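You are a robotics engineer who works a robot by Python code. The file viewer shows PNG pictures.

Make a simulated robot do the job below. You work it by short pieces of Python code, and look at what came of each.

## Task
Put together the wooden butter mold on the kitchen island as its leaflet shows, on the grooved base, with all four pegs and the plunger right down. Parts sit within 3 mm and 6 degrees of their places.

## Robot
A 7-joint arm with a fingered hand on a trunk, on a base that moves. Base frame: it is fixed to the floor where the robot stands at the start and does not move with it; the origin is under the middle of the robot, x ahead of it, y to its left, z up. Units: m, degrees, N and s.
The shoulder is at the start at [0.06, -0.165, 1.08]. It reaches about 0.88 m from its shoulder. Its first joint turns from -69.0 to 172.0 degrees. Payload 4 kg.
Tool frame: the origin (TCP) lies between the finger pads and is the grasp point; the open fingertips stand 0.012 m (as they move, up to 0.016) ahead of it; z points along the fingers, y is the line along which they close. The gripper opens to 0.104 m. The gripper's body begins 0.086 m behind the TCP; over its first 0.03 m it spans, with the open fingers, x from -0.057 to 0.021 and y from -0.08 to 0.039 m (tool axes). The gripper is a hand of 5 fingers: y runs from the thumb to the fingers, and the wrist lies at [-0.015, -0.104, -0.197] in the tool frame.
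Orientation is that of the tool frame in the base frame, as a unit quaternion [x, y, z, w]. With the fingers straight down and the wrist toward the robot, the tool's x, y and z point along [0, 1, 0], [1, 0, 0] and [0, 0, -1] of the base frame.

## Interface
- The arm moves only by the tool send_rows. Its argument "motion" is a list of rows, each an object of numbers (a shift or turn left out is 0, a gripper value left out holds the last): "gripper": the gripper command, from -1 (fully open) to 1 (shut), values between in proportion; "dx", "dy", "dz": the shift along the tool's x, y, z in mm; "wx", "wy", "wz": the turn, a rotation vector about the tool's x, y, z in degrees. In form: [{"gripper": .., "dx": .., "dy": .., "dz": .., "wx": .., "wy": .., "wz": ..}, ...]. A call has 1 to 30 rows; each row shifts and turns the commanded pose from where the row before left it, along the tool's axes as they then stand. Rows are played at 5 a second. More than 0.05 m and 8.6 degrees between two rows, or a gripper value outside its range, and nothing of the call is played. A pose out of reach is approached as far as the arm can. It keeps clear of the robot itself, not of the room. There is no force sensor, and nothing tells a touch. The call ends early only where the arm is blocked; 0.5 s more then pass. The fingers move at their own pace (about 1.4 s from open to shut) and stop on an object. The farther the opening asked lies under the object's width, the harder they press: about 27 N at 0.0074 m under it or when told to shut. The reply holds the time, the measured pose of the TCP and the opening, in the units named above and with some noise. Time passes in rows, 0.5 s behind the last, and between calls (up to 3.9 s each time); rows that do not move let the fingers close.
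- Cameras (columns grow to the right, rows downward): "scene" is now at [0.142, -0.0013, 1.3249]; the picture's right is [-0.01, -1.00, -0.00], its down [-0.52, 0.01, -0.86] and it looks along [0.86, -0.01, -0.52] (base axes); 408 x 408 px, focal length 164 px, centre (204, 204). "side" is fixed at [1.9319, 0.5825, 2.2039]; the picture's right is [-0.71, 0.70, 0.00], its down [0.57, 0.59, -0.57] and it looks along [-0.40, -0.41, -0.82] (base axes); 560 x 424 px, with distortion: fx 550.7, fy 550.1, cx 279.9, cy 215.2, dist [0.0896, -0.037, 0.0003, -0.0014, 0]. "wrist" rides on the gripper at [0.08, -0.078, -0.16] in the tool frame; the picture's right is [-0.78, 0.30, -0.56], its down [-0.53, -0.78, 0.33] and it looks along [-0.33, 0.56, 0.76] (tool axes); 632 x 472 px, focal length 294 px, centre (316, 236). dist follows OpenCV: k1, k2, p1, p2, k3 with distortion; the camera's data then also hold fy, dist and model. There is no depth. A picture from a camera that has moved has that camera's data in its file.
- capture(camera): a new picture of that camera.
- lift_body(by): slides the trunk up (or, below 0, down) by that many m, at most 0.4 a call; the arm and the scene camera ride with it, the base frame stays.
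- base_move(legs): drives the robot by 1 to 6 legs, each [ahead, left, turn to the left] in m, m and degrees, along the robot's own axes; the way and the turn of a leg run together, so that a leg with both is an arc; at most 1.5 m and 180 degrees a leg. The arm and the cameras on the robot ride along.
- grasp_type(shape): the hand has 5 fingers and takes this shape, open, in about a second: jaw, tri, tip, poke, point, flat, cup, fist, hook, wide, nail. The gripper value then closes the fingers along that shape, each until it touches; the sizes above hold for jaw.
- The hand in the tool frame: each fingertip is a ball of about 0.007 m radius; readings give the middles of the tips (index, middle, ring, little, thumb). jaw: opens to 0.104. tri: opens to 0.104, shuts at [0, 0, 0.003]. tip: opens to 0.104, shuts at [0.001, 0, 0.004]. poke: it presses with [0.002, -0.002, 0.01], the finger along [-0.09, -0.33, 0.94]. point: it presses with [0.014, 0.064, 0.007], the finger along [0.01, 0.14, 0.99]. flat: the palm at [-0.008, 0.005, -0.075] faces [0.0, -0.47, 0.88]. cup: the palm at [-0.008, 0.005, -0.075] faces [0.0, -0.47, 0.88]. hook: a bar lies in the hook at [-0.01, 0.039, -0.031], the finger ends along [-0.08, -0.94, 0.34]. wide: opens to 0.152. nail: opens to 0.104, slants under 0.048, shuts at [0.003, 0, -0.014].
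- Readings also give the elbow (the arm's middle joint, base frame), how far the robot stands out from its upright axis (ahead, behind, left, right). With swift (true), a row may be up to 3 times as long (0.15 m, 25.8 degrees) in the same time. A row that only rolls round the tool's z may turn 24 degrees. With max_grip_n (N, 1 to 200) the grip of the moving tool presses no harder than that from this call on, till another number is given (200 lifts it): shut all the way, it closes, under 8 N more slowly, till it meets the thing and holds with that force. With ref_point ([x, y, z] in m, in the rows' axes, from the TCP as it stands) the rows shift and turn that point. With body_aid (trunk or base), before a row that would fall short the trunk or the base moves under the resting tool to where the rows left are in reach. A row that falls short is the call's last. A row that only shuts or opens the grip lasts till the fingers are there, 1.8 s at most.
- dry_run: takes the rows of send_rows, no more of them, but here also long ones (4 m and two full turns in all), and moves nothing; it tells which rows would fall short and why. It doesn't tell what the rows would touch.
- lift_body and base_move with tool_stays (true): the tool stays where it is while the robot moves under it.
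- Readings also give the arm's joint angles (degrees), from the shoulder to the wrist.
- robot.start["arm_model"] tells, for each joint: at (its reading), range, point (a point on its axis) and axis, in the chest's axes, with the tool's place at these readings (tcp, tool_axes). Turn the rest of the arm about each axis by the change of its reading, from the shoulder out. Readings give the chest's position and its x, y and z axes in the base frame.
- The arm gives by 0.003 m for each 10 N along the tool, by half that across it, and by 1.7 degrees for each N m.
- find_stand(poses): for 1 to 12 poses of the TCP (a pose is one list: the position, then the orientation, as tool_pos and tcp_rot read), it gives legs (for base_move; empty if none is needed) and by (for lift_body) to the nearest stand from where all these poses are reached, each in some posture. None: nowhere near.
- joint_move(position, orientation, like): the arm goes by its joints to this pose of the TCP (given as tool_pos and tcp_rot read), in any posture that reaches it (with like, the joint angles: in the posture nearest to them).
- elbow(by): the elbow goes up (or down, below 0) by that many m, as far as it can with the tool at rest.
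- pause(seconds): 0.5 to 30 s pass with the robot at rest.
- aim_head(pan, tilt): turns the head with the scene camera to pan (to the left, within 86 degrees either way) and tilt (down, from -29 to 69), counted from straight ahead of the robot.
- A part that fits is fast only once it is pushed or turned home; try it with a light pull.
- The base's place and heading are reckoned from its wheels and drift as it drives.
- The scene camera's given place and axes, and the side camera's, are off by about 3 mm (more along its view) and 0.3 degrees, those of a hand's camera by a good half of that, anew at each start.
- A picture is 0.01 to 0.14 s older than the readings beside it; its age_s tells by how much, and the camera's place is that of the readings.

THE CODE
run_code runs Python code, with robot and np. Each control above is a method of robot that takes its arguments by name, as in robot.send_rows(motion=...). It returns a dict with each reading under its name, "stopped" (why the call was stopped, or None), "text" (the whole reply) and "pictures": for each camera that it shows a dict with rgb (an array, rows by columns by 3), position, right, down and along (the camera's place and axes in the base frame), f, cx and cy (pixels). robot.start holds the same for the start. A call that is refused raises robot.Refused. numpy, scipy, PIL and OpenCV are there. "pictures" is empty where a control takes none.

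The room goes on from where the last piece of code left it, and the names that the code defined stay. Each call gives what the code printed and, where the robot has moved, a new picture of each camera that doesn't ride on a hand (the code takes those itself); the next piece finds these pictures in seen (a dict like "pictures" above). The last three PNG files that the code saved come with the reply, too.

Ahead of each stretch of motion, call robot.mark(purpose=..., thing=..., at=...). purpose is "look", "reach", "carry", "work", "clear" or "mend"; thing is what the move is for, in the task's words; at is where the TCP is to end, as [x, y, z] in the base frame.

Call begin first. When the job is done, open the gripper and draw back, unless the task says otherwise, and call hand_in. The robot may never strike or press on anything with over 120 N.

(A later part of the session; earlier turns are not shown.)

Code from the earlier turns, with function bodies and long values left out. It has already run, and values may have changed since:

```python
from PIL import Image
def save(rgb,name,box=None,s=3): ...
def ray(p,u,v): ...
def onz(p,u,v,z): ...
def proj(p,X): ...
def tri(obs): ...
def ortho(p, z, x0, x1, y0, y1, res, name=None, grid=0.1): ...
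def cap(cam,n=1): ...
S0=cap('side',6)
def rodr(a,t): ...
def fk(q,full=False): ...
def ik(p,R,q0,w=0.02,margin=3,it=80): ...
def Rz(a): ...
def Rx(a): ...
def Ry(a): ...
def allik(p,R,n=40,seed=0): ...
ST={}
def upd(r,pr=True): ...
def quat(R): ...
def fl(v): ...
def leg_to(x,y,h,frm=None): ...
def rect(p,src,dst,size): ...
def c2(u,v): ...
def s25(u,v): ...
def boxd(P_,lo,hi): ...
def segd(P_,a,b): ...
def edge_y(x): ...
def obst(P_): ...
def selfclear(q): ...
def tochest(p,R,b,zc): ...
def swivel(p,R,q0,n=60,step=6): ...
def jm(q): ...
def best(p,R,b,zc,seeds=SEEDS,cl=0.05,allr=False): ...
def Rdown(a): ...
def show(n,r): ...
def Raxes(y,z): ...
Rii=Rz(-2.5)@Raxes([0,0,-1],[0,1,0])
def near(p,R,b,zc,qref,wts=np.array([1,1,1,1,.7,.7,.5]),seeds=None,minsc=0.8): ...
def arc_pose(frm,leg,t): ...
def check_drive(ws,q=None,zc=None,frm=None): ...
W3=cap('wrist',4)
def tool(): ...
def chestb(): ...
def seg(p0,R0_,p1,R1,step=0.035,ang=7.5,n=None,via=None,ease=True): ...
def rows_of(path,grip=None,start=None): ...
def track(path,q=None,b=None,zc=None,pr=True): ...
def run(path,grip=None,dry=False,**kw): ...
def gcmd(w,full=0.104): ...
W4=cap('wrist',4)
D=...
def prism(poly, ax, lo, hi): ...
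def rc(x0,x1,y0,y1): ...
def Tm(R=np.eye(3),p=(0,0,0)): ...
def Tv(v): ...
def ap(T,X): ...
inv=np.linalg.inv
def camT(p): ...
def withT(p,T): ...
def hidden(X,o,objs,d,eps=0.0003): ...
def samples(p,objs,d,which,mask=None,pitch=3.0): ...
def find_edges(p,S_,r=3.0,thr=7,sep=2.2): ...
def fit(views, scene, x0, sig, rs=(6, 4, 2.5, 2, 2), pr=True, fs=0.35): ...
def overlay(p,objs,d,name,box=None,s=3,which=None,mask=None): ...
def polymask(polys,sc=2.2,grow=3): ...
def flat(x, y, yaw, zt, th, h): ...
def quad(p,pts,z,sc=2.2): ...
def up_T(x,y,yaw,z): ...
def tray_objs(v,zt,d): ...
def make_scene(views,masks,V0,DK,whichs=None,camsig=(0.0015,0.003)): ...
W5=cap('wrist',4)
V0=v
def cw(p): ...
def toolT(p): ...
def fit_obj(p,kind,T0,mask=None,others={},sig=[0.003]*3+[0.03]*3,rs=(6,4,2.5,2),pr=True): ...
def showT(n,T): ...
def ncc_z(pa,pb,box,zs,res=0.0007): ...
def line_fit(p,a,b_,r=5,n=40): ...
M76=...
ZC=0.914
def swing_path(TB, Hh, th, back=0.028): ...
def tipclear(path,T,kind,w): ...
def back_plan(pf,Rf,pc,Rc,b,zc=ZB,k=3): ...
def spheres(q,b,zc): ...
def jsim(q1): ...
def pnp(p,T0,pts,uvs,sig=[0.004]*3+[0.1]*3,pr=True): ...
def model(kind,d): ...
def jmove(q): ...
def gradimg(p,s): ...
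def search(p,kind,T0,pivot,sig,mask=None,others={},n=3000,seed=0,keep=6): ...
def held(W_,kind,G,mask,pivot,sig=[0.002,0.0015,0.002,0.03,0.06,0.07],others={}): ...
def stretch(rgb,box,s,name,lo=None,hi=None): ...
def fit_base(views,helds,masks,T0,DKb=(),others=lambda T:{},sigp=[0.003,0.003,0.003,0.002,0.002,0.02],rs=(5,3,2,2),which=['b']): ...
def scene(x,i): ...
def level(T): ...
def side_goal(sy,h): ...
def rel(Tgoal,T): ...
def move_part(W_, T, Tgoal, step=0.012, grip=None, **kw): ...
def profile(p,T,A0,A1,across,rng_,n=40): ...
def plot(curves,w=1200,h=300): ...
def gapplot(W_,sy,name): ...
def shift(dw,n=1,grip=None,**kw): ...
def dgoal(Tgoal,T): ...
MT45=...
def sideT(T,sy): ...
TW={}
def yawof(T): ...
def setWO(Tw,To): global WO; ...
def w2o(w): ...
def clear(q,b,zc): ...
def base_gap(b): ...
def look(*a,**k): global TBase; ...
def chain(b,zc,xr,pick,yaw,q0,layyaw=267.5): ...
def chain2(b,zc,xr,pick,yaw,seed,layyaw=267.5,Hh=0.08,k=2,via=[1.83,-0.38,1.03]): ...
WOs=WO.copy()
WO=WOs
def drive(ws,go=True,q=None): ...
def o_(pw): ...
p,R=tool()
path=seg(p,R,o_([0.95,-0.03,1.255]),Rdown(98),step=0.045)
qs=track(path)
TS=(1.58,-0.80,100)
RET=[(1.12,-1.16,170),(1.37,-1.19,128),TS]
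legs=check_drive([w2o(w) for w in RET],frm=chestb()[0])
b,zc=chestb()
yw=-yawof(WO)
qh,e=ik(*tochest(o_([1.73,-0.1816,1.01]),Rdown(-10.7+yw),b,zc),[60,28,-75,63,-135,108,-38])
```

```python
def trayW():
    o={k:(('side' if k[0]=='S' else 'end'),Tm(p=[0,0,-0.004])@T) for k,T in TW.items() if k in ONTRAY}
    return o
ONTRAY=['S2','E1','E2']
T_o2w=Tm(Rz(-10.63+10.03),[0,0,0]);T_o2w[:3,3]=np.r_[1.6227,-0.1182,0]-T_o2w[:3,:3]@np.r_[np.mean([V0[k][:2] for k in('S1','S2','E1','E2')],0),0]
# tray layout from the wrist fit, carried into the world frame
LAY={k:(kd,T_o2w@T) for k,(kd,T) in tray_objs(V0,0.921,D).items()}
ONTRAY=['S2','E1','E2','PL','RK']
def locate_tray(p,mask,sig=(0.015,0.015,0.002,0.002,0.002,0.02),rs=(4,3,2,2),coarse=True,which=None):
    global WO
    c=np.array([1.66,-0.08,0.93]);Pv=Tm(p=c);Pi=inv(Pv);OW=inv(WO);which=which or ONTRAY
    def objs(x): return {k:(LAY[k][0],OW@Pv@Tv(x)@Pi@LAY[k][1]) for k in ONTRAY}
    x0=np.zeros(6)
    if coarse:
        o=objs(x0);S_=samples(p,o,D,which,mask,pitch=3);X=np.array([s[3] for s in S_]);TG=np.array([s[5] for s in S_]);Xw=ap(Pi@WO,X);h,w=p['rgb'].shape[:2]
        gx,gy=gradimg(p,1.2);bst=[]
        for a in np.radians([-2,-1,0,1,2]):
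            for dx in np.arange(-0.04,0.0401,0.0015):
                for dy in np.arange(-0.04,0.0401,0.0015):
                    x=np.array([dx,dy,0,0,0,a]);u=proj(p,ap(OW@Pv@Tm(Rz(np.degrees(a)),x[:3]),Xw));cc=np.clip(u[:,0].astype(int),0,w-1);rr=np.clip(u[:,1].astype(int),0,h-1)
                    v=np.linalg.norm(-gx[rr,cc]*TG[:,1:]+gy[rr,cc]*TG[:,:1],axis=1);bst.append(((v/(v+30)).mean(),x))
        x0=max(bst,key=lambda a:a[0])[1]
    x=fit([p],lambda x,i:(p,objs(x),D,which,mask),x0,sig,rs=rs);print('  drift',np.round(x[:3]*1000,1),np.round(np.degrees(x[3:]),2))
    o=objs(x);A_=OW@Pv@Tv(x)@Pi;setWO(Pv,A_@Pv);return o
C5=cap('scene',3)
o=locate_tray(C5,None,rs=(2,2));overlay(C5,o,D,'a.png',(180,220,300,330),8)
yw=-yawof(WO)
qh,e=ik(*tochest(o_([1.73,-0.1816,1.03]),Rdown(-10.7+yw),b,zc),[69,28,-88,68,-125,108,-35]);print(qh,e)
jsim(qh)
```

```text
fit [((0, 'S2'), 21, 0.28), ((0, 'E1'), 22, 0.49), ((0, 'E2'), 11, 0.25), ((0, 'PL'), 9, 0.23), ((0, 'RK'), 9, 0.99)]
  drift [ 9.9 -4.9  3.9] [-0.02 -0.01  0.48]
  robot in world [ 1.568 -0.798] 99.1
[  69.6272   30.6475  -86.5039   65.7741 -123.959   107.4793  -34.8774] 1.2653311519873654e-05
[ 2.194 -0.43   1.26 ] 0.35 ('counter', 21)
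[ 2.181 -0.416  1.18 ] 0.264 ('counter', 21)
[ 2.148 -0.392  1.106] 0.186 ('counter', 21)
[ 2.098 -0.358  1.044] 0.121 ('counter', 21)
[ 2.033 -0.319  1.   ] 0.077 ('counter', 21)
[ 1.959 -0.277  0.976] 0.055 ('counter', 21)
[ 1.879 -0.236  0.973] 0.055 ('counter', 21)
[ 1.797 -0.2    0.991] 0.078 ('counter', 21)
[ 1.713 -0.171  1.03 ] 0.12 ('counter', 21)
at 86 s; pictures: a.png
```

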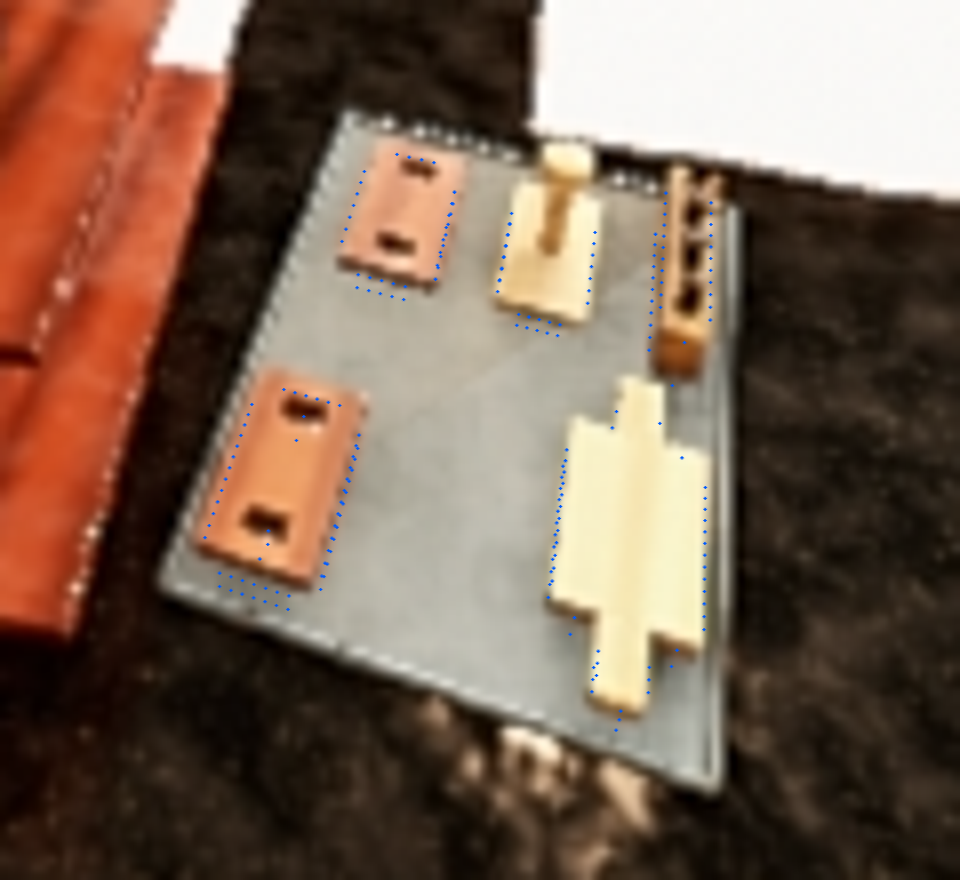

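```python
WO=Tm(p=[0,-0.015,0])@WO
qh,e=ik(*tochest(o_([1.73,-0.1816,1.03]),Rdown(-10.7+yw),b,zc),qh);print(qh,e)
jmove(qh)
W25=cap('wrist',4)
o=locate_tray(cw(W25),MT45);overlay(cw(W25),o,D,'a.png',(0,0,440,472),2.6,mask=MT45)
T=fit_obj(cw(W25),'side',o['S2'][1],MT45,{k:v for k,v in o.items() if k!='S2'},sig=[0.002,0.0003,0.002,0.001,0.02,0.001],rs=(3,2,1.5));c=ap(T,[0,0,0.04]);print(c,ap(o['S2'][1],[0,0,0.04]),np.degrees(np.arctan2(T[1,2],T[0,2])))
```

```text
[  70.3259   28.4293  -86.7353   60.6092 -124.3661  106.1039  -37.5818] 7.071772470362069e-06
t 91.2 stop None pos [1.7099, -0.1562, 1.0296] rot [0.759, 0.651, -0.001, -0.001] w 0.0441 q [70.3, 29.4, -86.6, 62.6, -124.3, 106.3, -36.8] base [1.5665, -0.793, 100.6] chest [1.5671, -0.7886, 1.4103]
fit [((0, 'S2'), 193, 0.32), ((0, 'PL'), 91, 0.31), ((0, 'RK'), 191, 0.54)]
  drift [-0.6 -8.9 -1.5] [-0.12  0.03 -0.54]
  robot in world [ 1.573 -0.802] 99.6
fit [((0, 'o'), 177, 0.11)]
[ 1.7125 -0.1654  0.9283] [ 1.7125 -0.1654  0.9277] -9.982695549447325
at 91 s; pictures: scene, side, a.png
```

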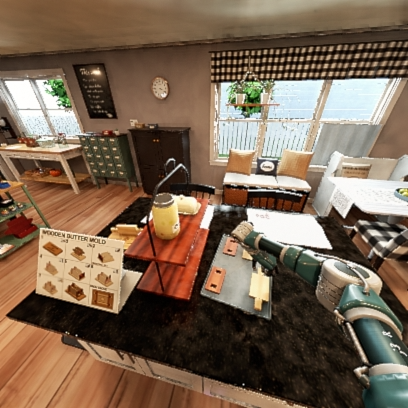

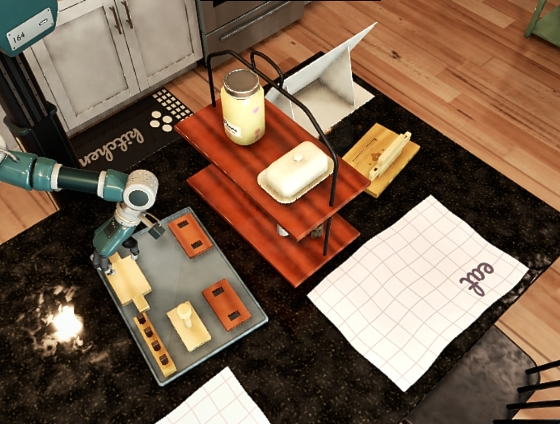

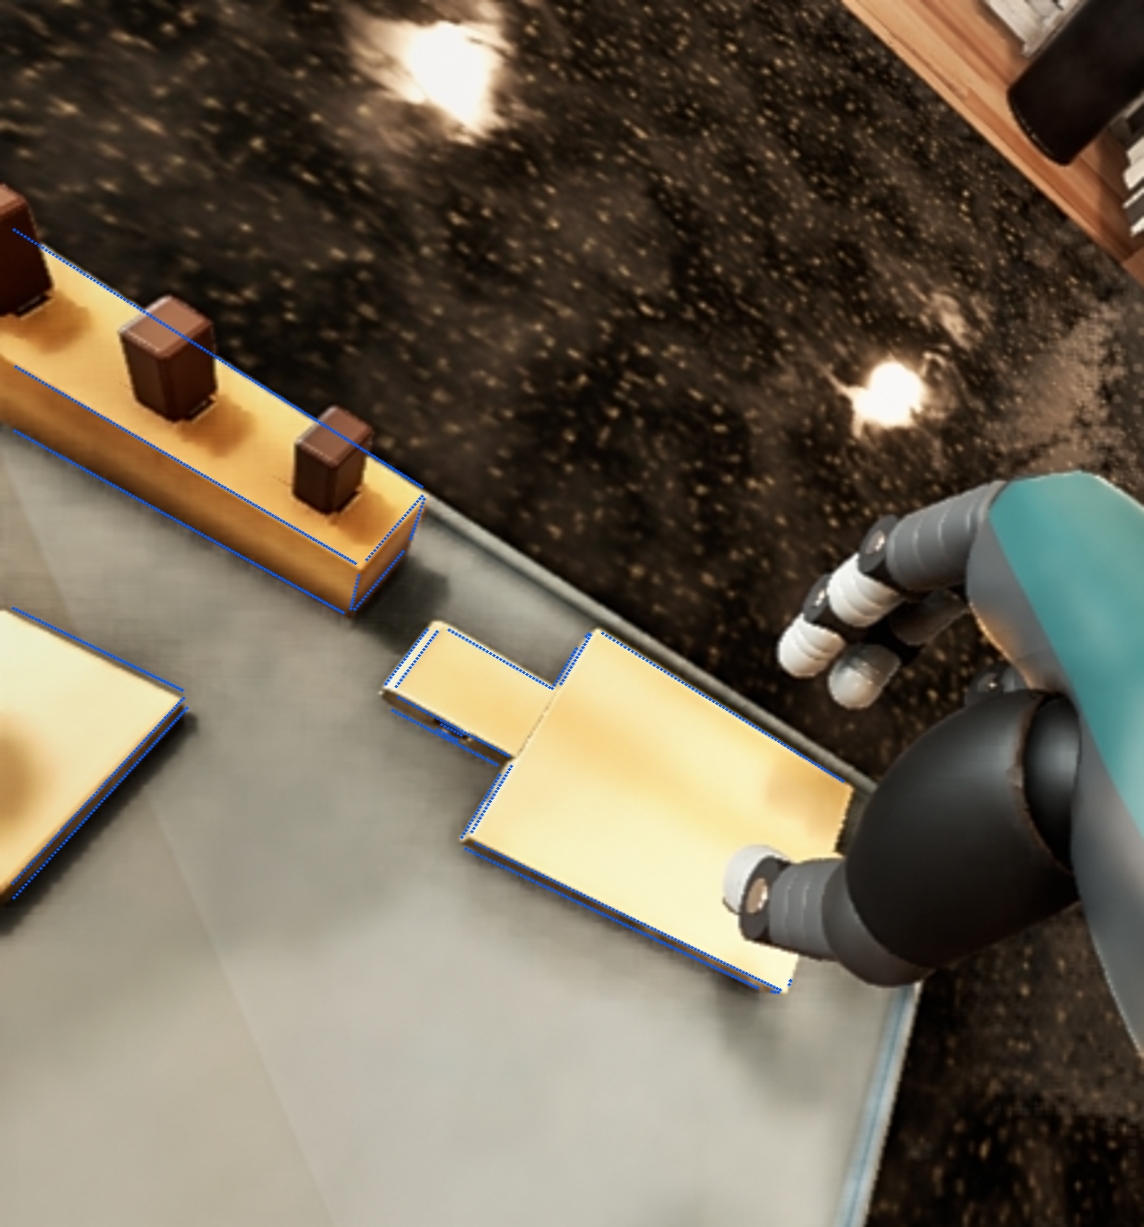

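```python
Ti=inv(T)
print([np.round(ap(Ti,onz(cw(W25),u/2.6,v/2.6,z))*1000,1) for u,v,z in[(650,633,0.932),(650,644,0.93),(650,655,0.921)]])
TS2=flat(*V0['S2'],0.921,D['T'],D['H'])
print([np.round(ap(inv(TS2),onz(cw(W4),u/2.2,v/2.2,z))*1000,1) for u,v,z in[(657,600,0.932),(651,600,0.93),(648,600,0.921)]])
stretch(W25['rgb'],(160,180,340,320),6,'a.png')
Rp=Rdown(-10.0);g=np.r_[c[:2],0.9328]+Rp@[0,-0.001,0]
p,R=tool()
path=seg(p,R,g+[0,0,0.035],Rp,step=0.025,ease=False)+seg(g+[0,0,0.035],Rp,g,Rp,step=0.014)
track(path);run(path,dry=True);
```

```text
[array([41.7,  3.7, 91.6]), array([39.4,  1.7, 88.8]), array([35.6, -7.3, 89.3])]
[array([-16.9,   3. ,  89.9]), array([-16.2,   1. ,  87. ]), array([-14.3,  -8. ,  90.5])]
track n 7 err 0.0001 clear 0.023 ('counter', 21) at 6 jm 11 qend [  62.   23.  -89.   49. -127.   96.  -37.]
every row is in reach
fingertips at the last pose, as now bent (base frame): [[1.744, -0.161, 0.928], [1.741, -0.179, 0.928], [1.701, -0.188, 0.988], [1.698, -0.199, 0.994], [1.682, -0.16, 0.929]]
at 91 s; pictures: scene, side, a.png
```

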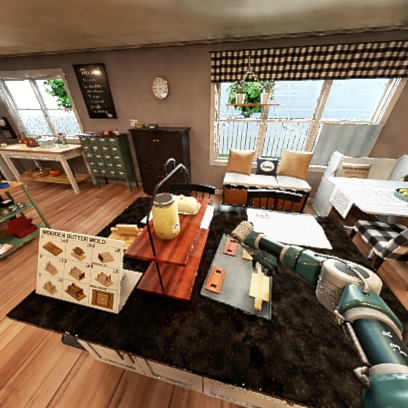

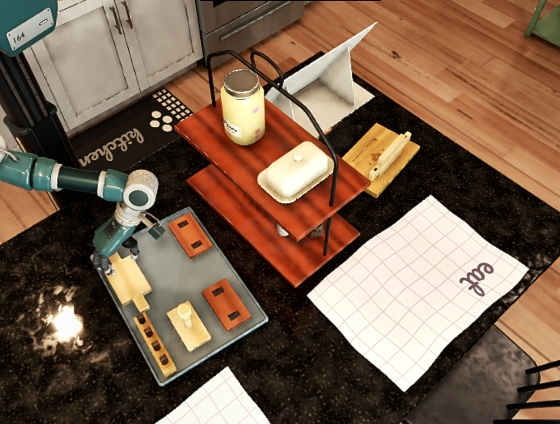

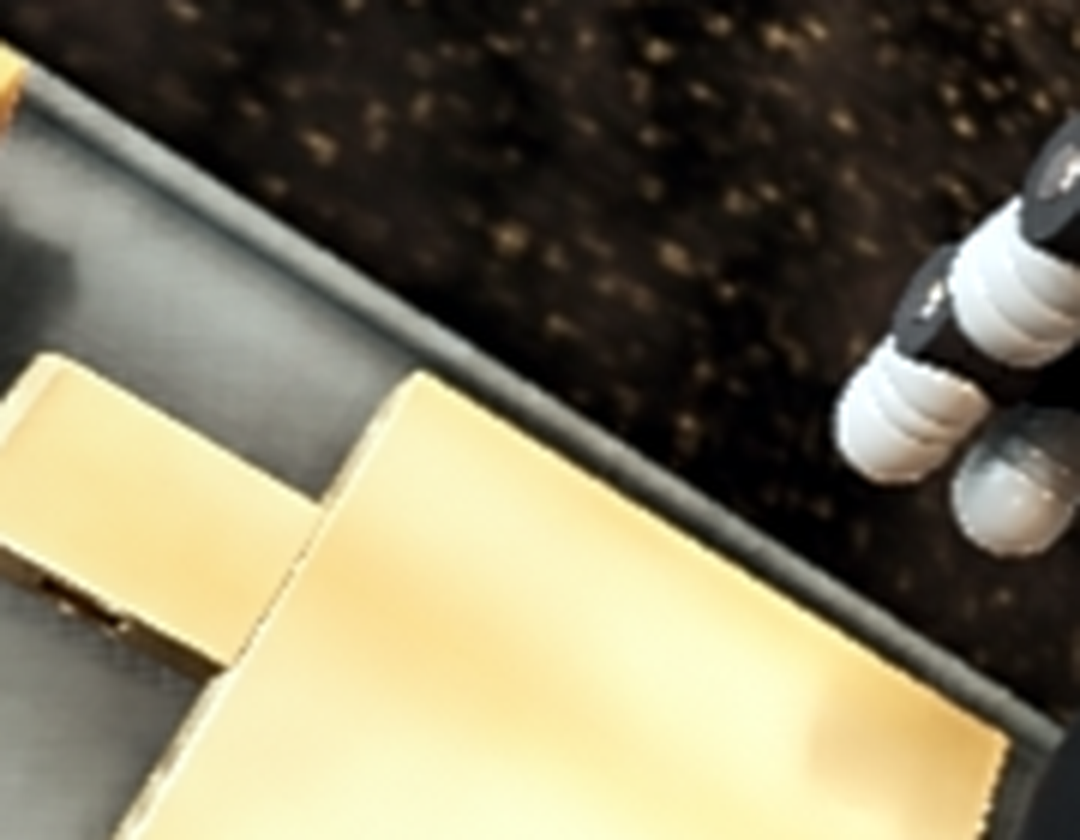

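```python
def xsec(p,T,xa,xb,y,rg): return profile(p,T,[xa,y,0],[xb,y,0],[0,0,1],rg,n=25)
ims=[]
for y in (-0.008,-0.002,0.004):
    cs=[xsec(cw(W25),T,0.065,0.095,y,(0.075,0.115)),xsec(cw(W4),TS2,0.065,0.095,y,(0.075,0.115)),xsec(cw(W5),TS2,0.075,0.1,y,(0.075,0.115)),xsec(S0,TW['S2'],-0.1,-0.07,y,(0.075,0.115))]
    ims.append(plot(cs,1300,300))
Image.fromarray(np.vstack(ims)).save('a.png')
for p_,T_ in[(cw(W25),T),(cw(W4),TS2),(cw(W5),TS2),(S0,TW['S2'])]: print(ap(inv(T_),p_['position']))
stretch(W3['rgb'],(165,225,345,435),5,'b.png')
```

```text
[ 0.0877  0.2611 -0.0425]
[-0.0785  0.331  -0.1222]
[ 0.0779  0.2162 -0.1382]
[0.7884 1.2709 0.095 ]
at 91 s; pictures: a.png, b.png
```

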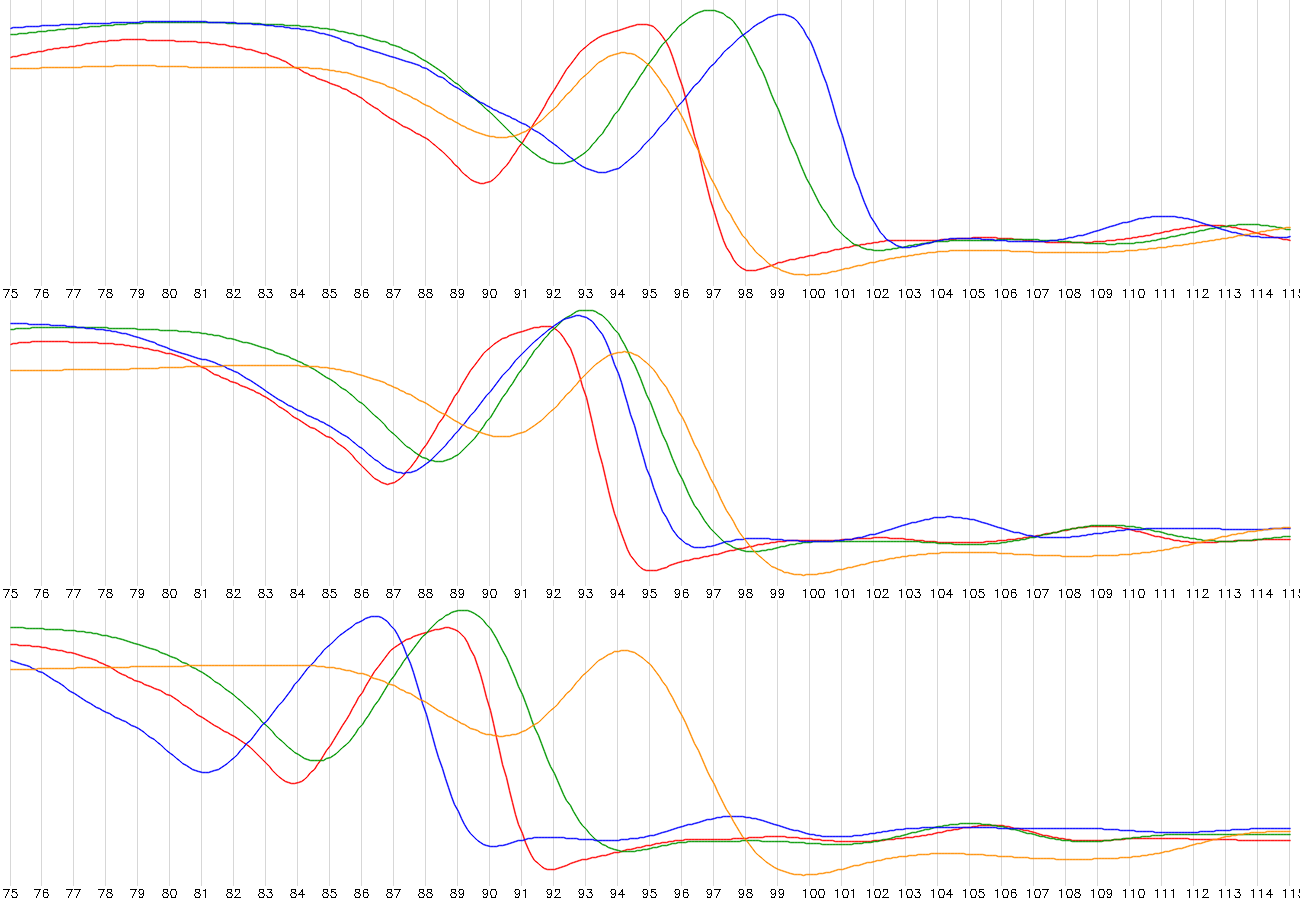

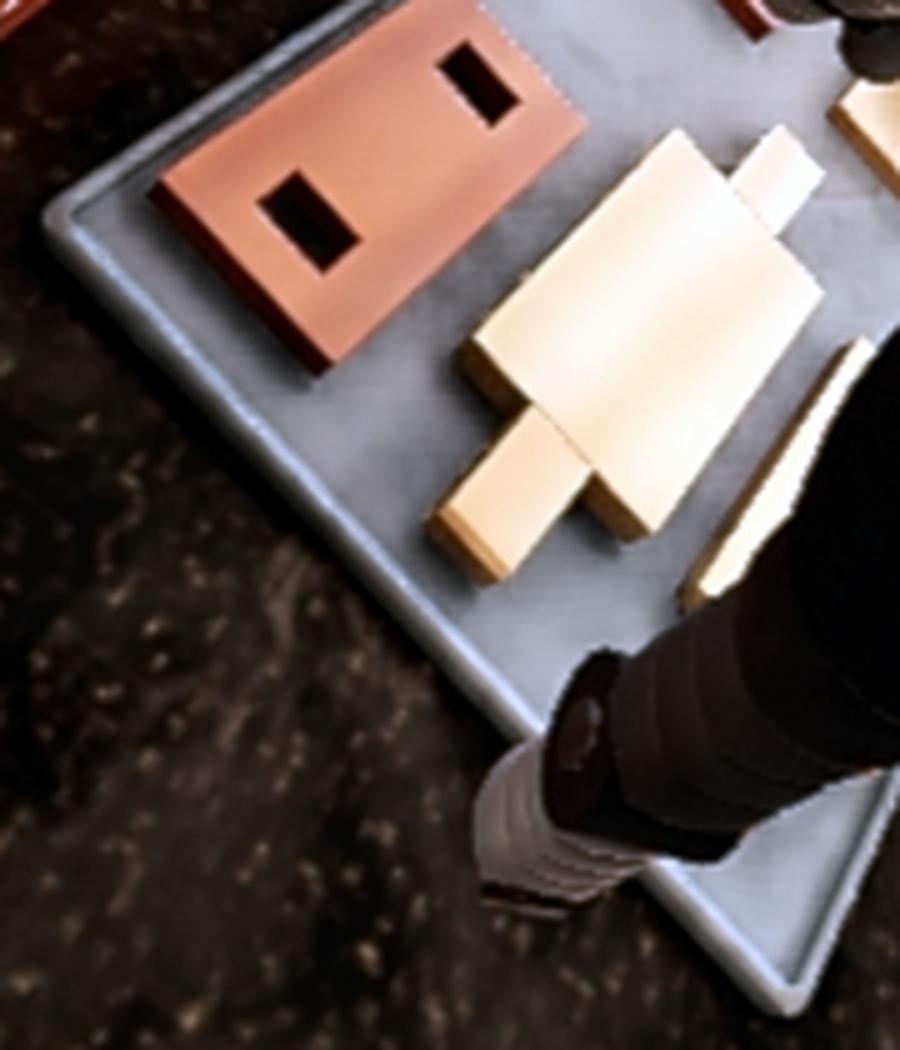

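```python
Rp=Rdown(-10.0);ty=Rp[:,1];g0=np.r_[c[:2],0]
p,R=tool()
a1=g0-ty*0.0035+[0,0,0.938];a2=g0-ty*0.0125+[0,0,0.9378];a3=g0-ty*0.0125+[0,0,0.9332]
path=seg(p,R,a1+[0,0,0.03],Rp,step=0.022,ease=False)+seg(a1+[0,0,0.03],Rp,a1,Rp,step=0.012)+[(a1,Rp)]+seg(a1,Rp,a2,Rp,n=2,ease=False)+[(a3,Rp)]
run(path,grip=gcmd(0.092))
Wa=cap('wrist',2)
r=upd(robot.send_rows(motion=[{'gripper':1}],max_grip_n=13));print(ST['fingertips'])
W26=cap('wrist',3)
G26,T26=held(W26,'side',G0:=Tm(np.array([[1,0,0],[0,0,-1],[0,1,0]]).T@np.eye(3),[0,-0.04,0.004]),M76,[0,0,0.04],sig=[0.002,0.001,0.003,0.02,0.03,0.01]);showT('G',G26);showT('w',T26)
save(Wa['rgb'],'a.png',(100,130,450,420),3);overlay(cw(W26),{'o':('side',T26)},D,'b.png',(100,130,450,420),3,mask=M76);
```

```text
t 93.9 stop None pos [1.7055, -0.1616, 0.9442] rot [0.767, 0.642, -0.008, -0.015] w 0.0888 q [63.7, 23.2, -88.2, 49.8, -125.7, 95.7, -36.8] base [1.5666, -0.793, 100.5] chest [1.5693, -0.7936, 1.4107]
  err mm [ 5.3  1.6 11. ] deg [ 0.73  1.81 -0.14] elbow [1.7779, -0.3995, 1.2657]
t 97.6 stop None pos [1.7011, -0.1613, 0.9439] rot [0.766, 0.642, -0.008, -0.015] w 0.0431 q [63.7, 22.8, -88.2, 49.4, -125.7, 95.6, -36.9] base [1.5664, -0.793, 100.6] chest [1.5659, -0.7932, 1.4113]
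[[0.008, 0.0063, 0.0046], [-0.0093, 0.0066, 0.0027], [-0.0246, -0.007, -0.0603], [-0.0365, -0.0082, -0.0661], [-0.0005, -0.0524, 0.0025]]
search 0.202
fit [((0, 'o'), 48, 0.07)]
held pivot [-3.2  8.3  1.8] axes x [1.    0.008 0.023] z [-0.008  1.     0.008]
G p [ -2.9 -31.7   1.5] axes x [1.    0.008 0.023] y [ 0.023  0.009 -1.   ] z [-0.008  1.     0.008]
w p [1670.1 -158.5  944.5] axes x [ 0.183  0.983 -0.02 ] y [0.046 0.011 0.999] z [ 0.982 -0.184 -0.043]
at 98 s; pictures: scene, side, a.png, b.png
```

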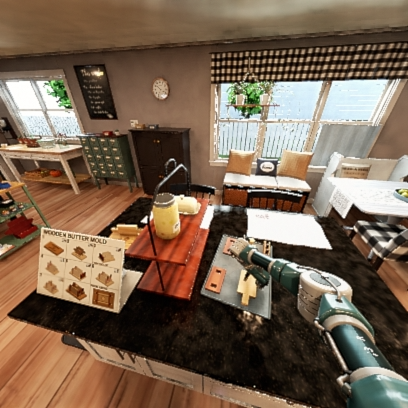

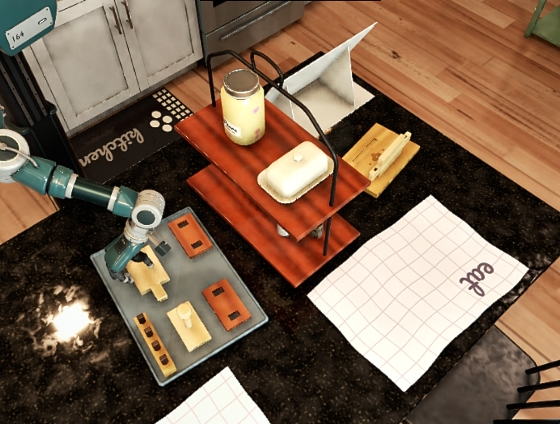

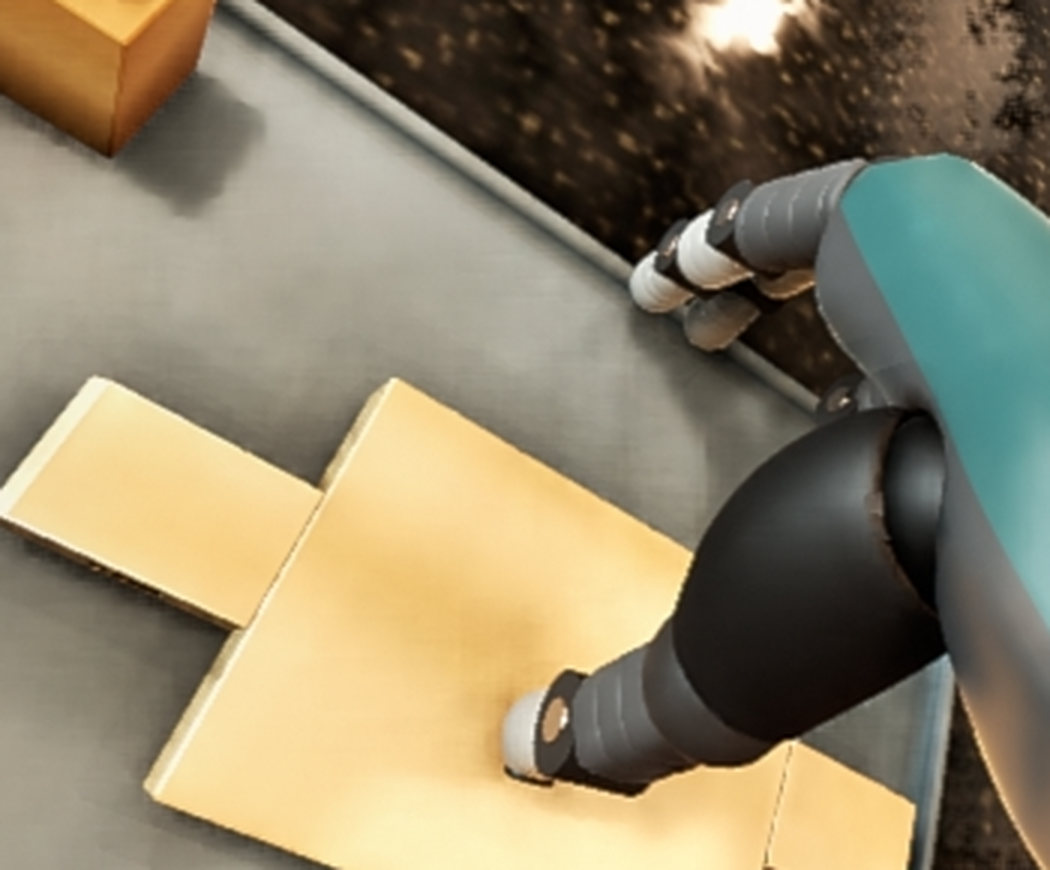

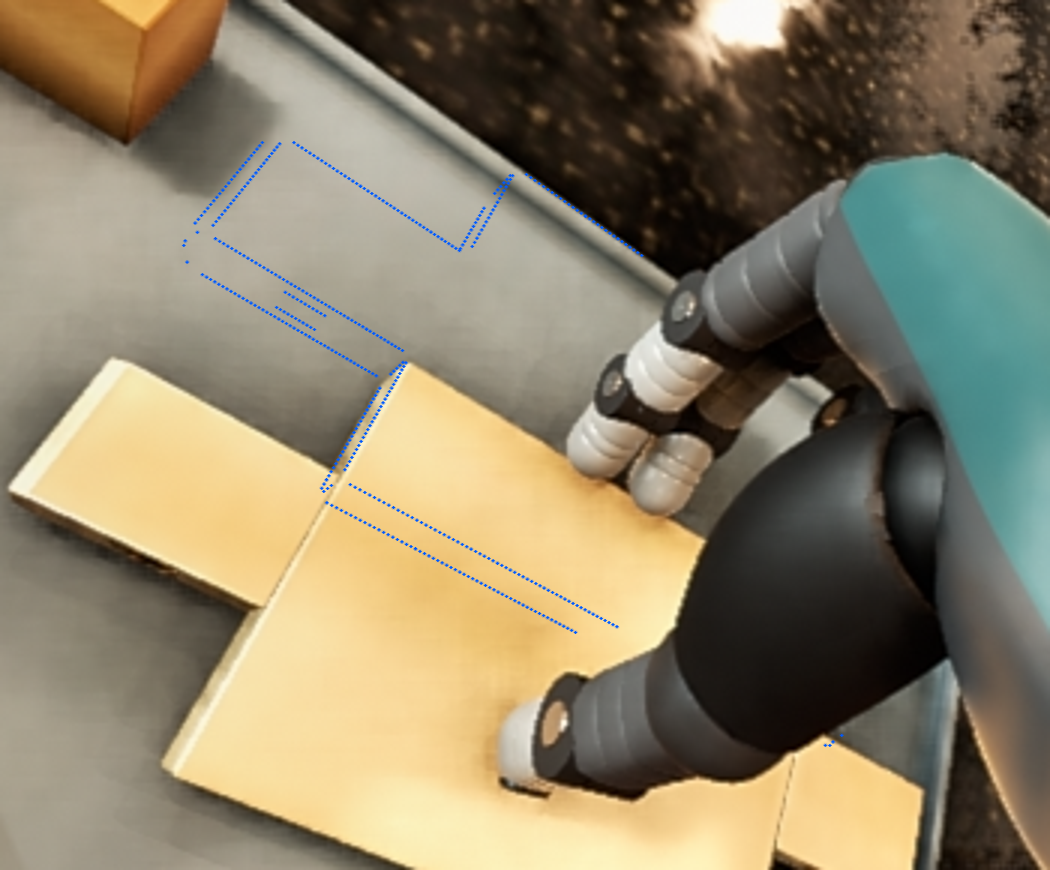

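```python
robot.mark(purpose='mend',thing='second side board',at=[1.675,-0.16,0.933])
p,R=tool()
# the commanded pose lies 11 mm under the measured one
r=upd(robot.send_rows(motion=[{'dz':-14},{'dz':-14,'gripper':gcmd(0.096)},{'dz':-10,'dy':-8},{'dy':-10}],max_grip_n=200));print(ST['fingertips'])
W27=cap('wrist',4)
save(W27['rgb'],'a.png',None,2.2)
```

```text
t 98.9 stop None pos [1.6836, -0.1606, 0.9703] rot [0.766, 0.643, -0.001, 0.001] w 0.096 q [66.2, 22.1, -88.6, 52.6, -124.9, 101.1, -35.1] base [1.5664, -0.793, 100.6] chest [1.567, -0.7883, 1.4106]
[[0.0091, 0.0547, 0.0035], [-0.0076, 0.0551, 0.0035], [-0.0251, -0.0072, -0.055], [-0.0372, -0.0077, -0.0628], [-0.0004, -0.0555, 0.0032]]
at 99 s; pictures: scene, side, a.png
```

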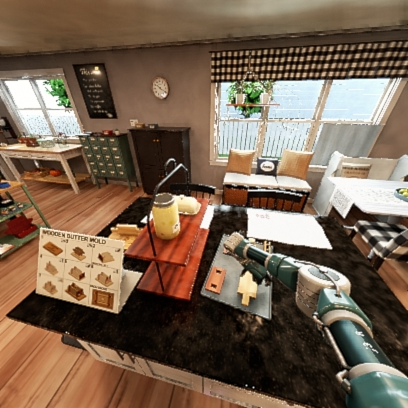

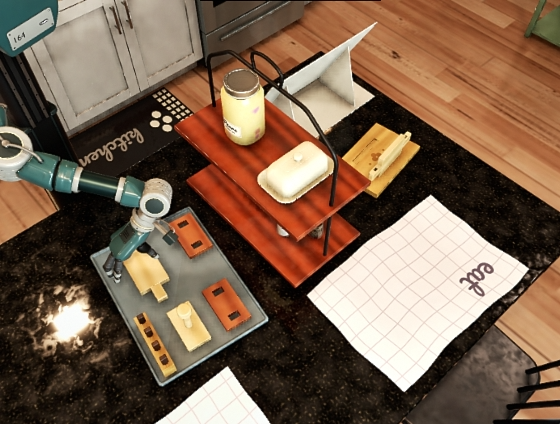

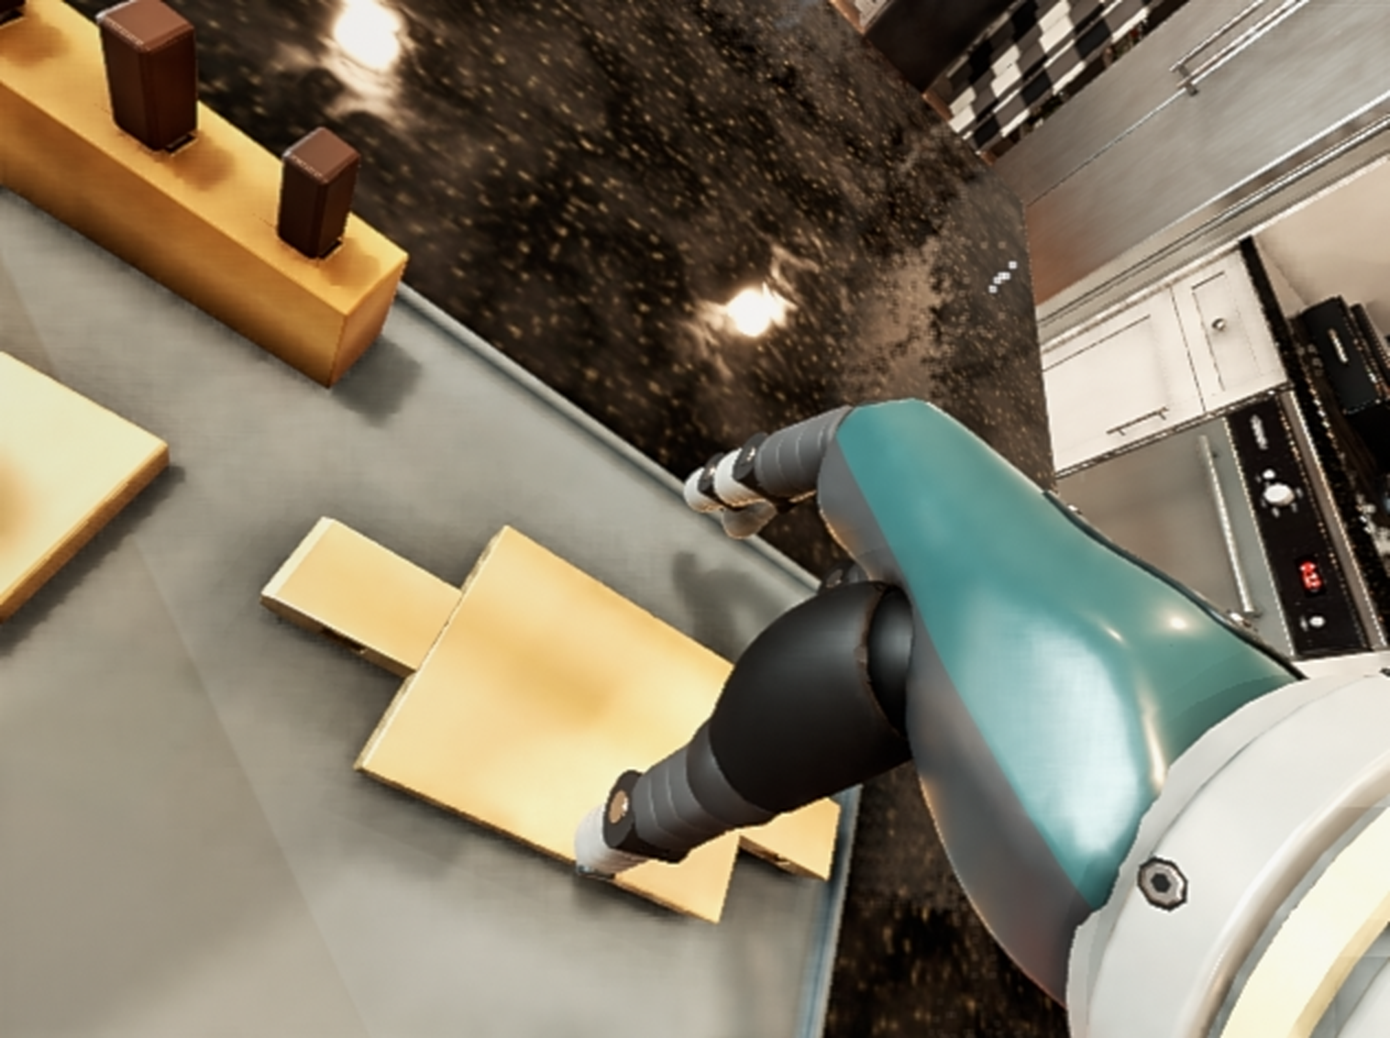

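```python
M96=polymask([[(680,490),(750,435),(870,398),(925,398),(1390,690),(1390,1038),(1060,1038),(915,770),(760,825),(680,865),(600,882),(572,860),(578,820),(620,768),(700,725),(720,670),(790,600),(850,570),(780,540),(725,540)]])
def locate_flat(W_,kind,T0,mask,others={}):
    Hh=D['H'] if kind=='side' else D['EH']
    T=search(cw(W_),kind,T0,[0,0,Hh/2],[0.004,0.0007,0.004,0.001,0.04,0.001],mask,others)
    T=fit_obj(cw(W_),kind,T,mask,others,sig=[0.002,0.001,0.002,0.002,0.02,0.002],rs=(2.5,2,1.5));c=ap(T,[0,0,Hh/2]);yaw=float(np.degrees(np.arctan2(T[1,2],T[0,2])));print('  centre',c,'yaw',round(yaw,2));return T,c,yaw
pts_=np.array([onz(cw(W27),u/2.2,v/2.2,0.937) for u,v in[(506,526),(363,766),(718,922)]]);c=(pts_[0]+pts_[2])/2;v_=pts_[0]-pts_[1]
T,c,yaw=locate_flat(W27,'side',flat(c[0],c[1],np.arctan2(v_[1],v_[0]),0.921,D['T'],D['H']),M96)
overlay(cw(W27),{'o':('side',T)},D,'a.png',(100,200,420,440),3,mask=M96)
Rp=Rdown(yaw);g=np.r_[c[:2],0.9328];p,R=tool();print(g-p)
path=seg(p,R,g+[0,0,0.026],Rp,n=2,ease=False)+seg(g+[0,0,0.026],Rp,g,Rp,step=0.012);track(path);
```

```text
search 0.773
fit [((0, 'o'), 282, 0.21)]
  centre [ 1.6626 -0.1588  0.9285] yaw -10.55
[-0.021   0.0018 -0.0375]
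track n 6 err 0.0001 clear 0.023 ('counter', 21) at 5 jm 15 qend [  63.   14.  -89.   40. -126.   96.  -37.]
at 99 s; pictures: a.png
```

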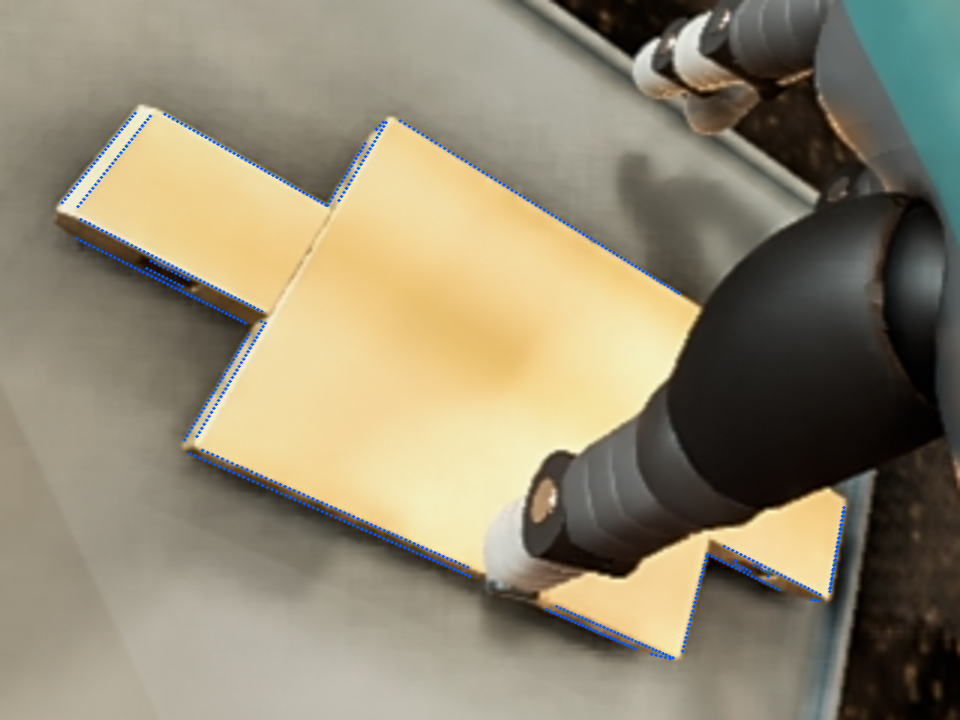

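```python
run(path)
r=upd(robot.send_rows(motion=[{'gripper':gcmd(0.074)}],max_grip_n=15));print(ST['fingertips'])
W28=cap('wrist',3)
GF=Tm(np.array([[1,0,0],[0,0,-1],[0,1,0]]).T,[0,-0.041,0.004])
G28,T28=held(W28,'side',GF,M76,[0,0,0.04],sig=[0.002,0.001,0.002,0.01,0.02,0.01]);showT('G',G28);showT('w',T28)
overlay(cw(W28),{'o':('side',T28)},D,'b.png',(100,130,450,420),3,mask=M76);
```

```text
t 100.4 stop None pos [1.6629, -0.1585, 0.9348] rot [0.769, 0.639, -0.002, -0.001] w 0.0962 q [63.7, 14.9, -89.5, 41.2, -125.6, 96.1, -36.3] base [1.5665, -0.793, 100.6] chest [1.5671, -0.7885, 1.4106]
  err mm [0.3 0.3 2. ] deg [-0.06  0.25 -0.  ] elbow [1.7267, -0.3963, 1.2628]
t 101.9 stop None pos [1.6628, -0.1583, 0.9349] rot [0.77, 0.638, -0.001, -0.002] w 0.0801 q [63.7, 14.9, -89.5, 41.2, -125.6, 96.1, -36.3] base [1.5665, -0.793, 100.6] chest [1.5672, -0.7885, 1.4106]
[[0.0081, 0.0459, 0.0041], [-0.0092, 0.0456, 0.0033], [-0.0244, -0.0073, -0.0596], [-0.036, -0.0082, -0.0664], [-0.0001, -0.0435, 0.004]]
search 0.717
fit [((0, 'o'), 232, 0.16)]
held pivot [ 0.6 -0.4  5. ] axes x [1.    0.001 0.001] z [-0.001  1.    -0.009]
G p [  0.6 -40.4   5.4] axes x [1.    0.001 0.001] y [ 0.001 -0.009 -1.   ] z [-0.001  1.    -0.009]
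w p [1623.8 -150.8  928. ] axes x [0.186 0.983 0.   ] y [-0.008  0.001  1.   ] z [ 0.983 -0.186  0.008]
at 102 s; pictures: scene, side, b.png
```

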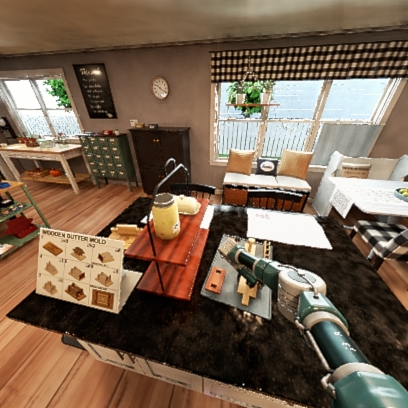

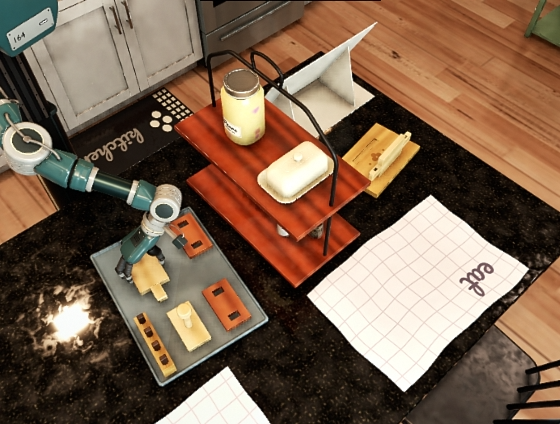

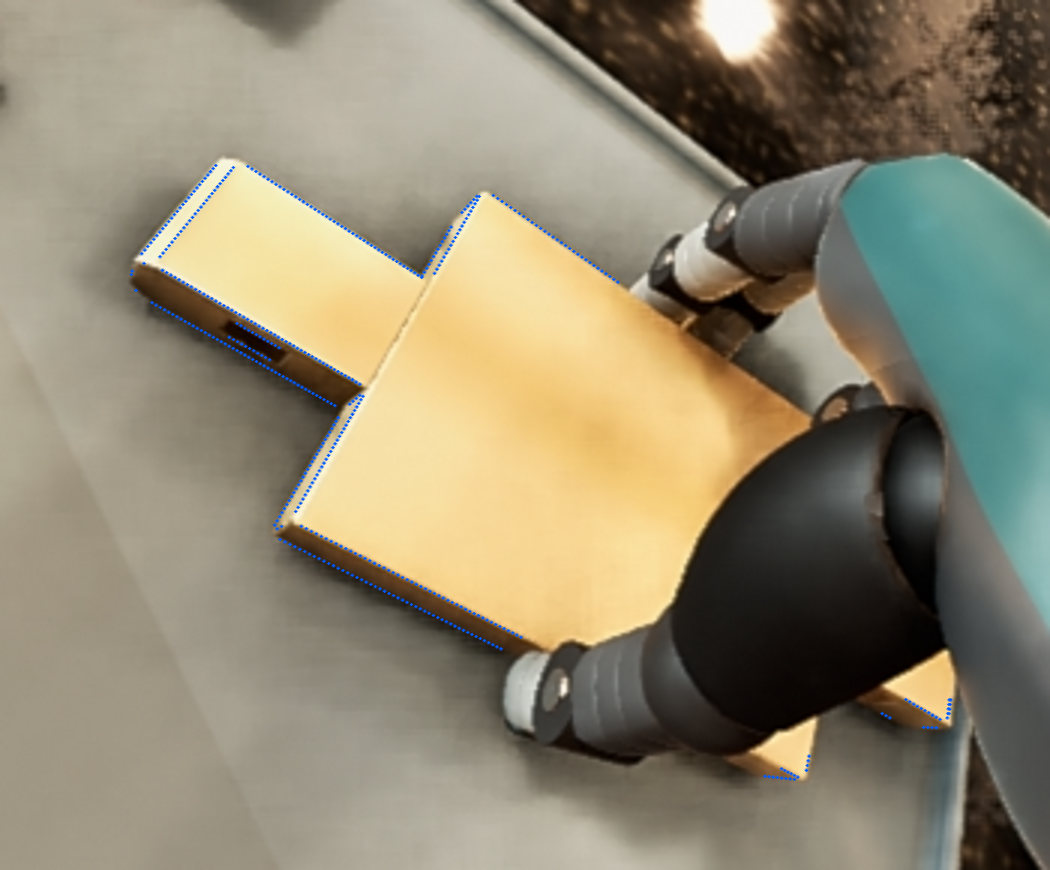

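```python
ONTRAY=['E1','E2','PL','RK']
EP=ap(T_o2w,[2.05,-0.5077,0]);print(EP)
def edge_pt(xw): return o_([xw,EP[1]+(xw-EP[0])*np.tan(np.radians(-2.3)),ZC])
def edge_meas(W_,xw):
    a=proj(cw(W_),edge_pt(xw+0.19))[0];b_=proj(cw(W_),edge_pt(xw+0.115))[0]
    a,b_=line_fit(W_,a,b_,r=12);a,b_=line_fit(W_,a,b_,r=3)
    A_,B_=onz(cw(W_),*a,ZC),onz(cw(W_),*b_,ZC);e0=edge_pt(xw);u=edge_pt(xw+0.1)-e0;u/=np.linalg.norm(u);n=np.array([-u[1],u[0],0])
    oa,ob=(A_-e0)@n,(B_-e0)@n;print('  edge offsets mm',round(oa*1000,1),round(ob*1000,1));return e0+n*ob,u,n
XR=2.09
robot.mark(purpose='carry',thing='second side board',at=fl(edge_pt(XR)+[0,0.012,0.014]))
HELD=np.zeros((0,4))
p,R=tool();yw=-yawof(WO);Rl=Rdown(267.7+yw);pl=edge_pt(XR)+[0,0.012,0.045]
path=seg(p,R,p+[0,0,0.035],R,n=3,ease=False)+seg(p+[0,0,0.035],R,pl,Rl,via=o_([1.80,-0.39,1.02]),step=0.04)
track(path);run(path)
W29=cap('wrist',3)
G29,T29=held(W29,'side',G28,M76,[0,0,0.04],sig=[0.001,0.001,0.001,0.01,0.02,0.01])
e0,u,n=edge_meas(W29,XR);cB=ap(T29,[0,0,0.04]);print('centre inside edge',(cB-e0)@n,'bottom over counter',cB[2]-0.008-ZC)
overlay(cw(W29),{'o':('side',T29)},D,'b.png',(0,60,450,420),2.6,mask=M76);
```

```text
[ 2.0558 -0.5241  0.    ]
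track n 19 err 0.0 clear 0.036 ('counter', 21) at 0 jm 3 qend [ 33.  87. -79.  79. -82.  82.   1.]
t 106.2 stop None pos [2.0784, -0.4892, 0.9591] rot [1.0, -0.01, 0.001, 0.002] w 0.0797 q [49.5, 87.0, -95.4, 80.0, -81.7, 81.6, 1.6] base [1.5665, -0.793, 100.6] chest [1.5708, -0.7905, 1.4119]
  err mm [-0.3  0.3  0.1] deg [-0.23 -0.11 -0.03] elbow [2.0415, -0.6137, 1.3841]
search 0.676
fit [((0, 'o'), 231, 0.14)]
held pivot [ 0.9 -0.6  5.2] axes x [1.    0.004 0.004] z [-0.004  0.999  0.035]
  edge offsets mm -8.0 -7.0
centre inside edge 0.018030409677538214 bottom over counter 0.033569611101425534
at 106 s; pictures: scene, side, b.png
```

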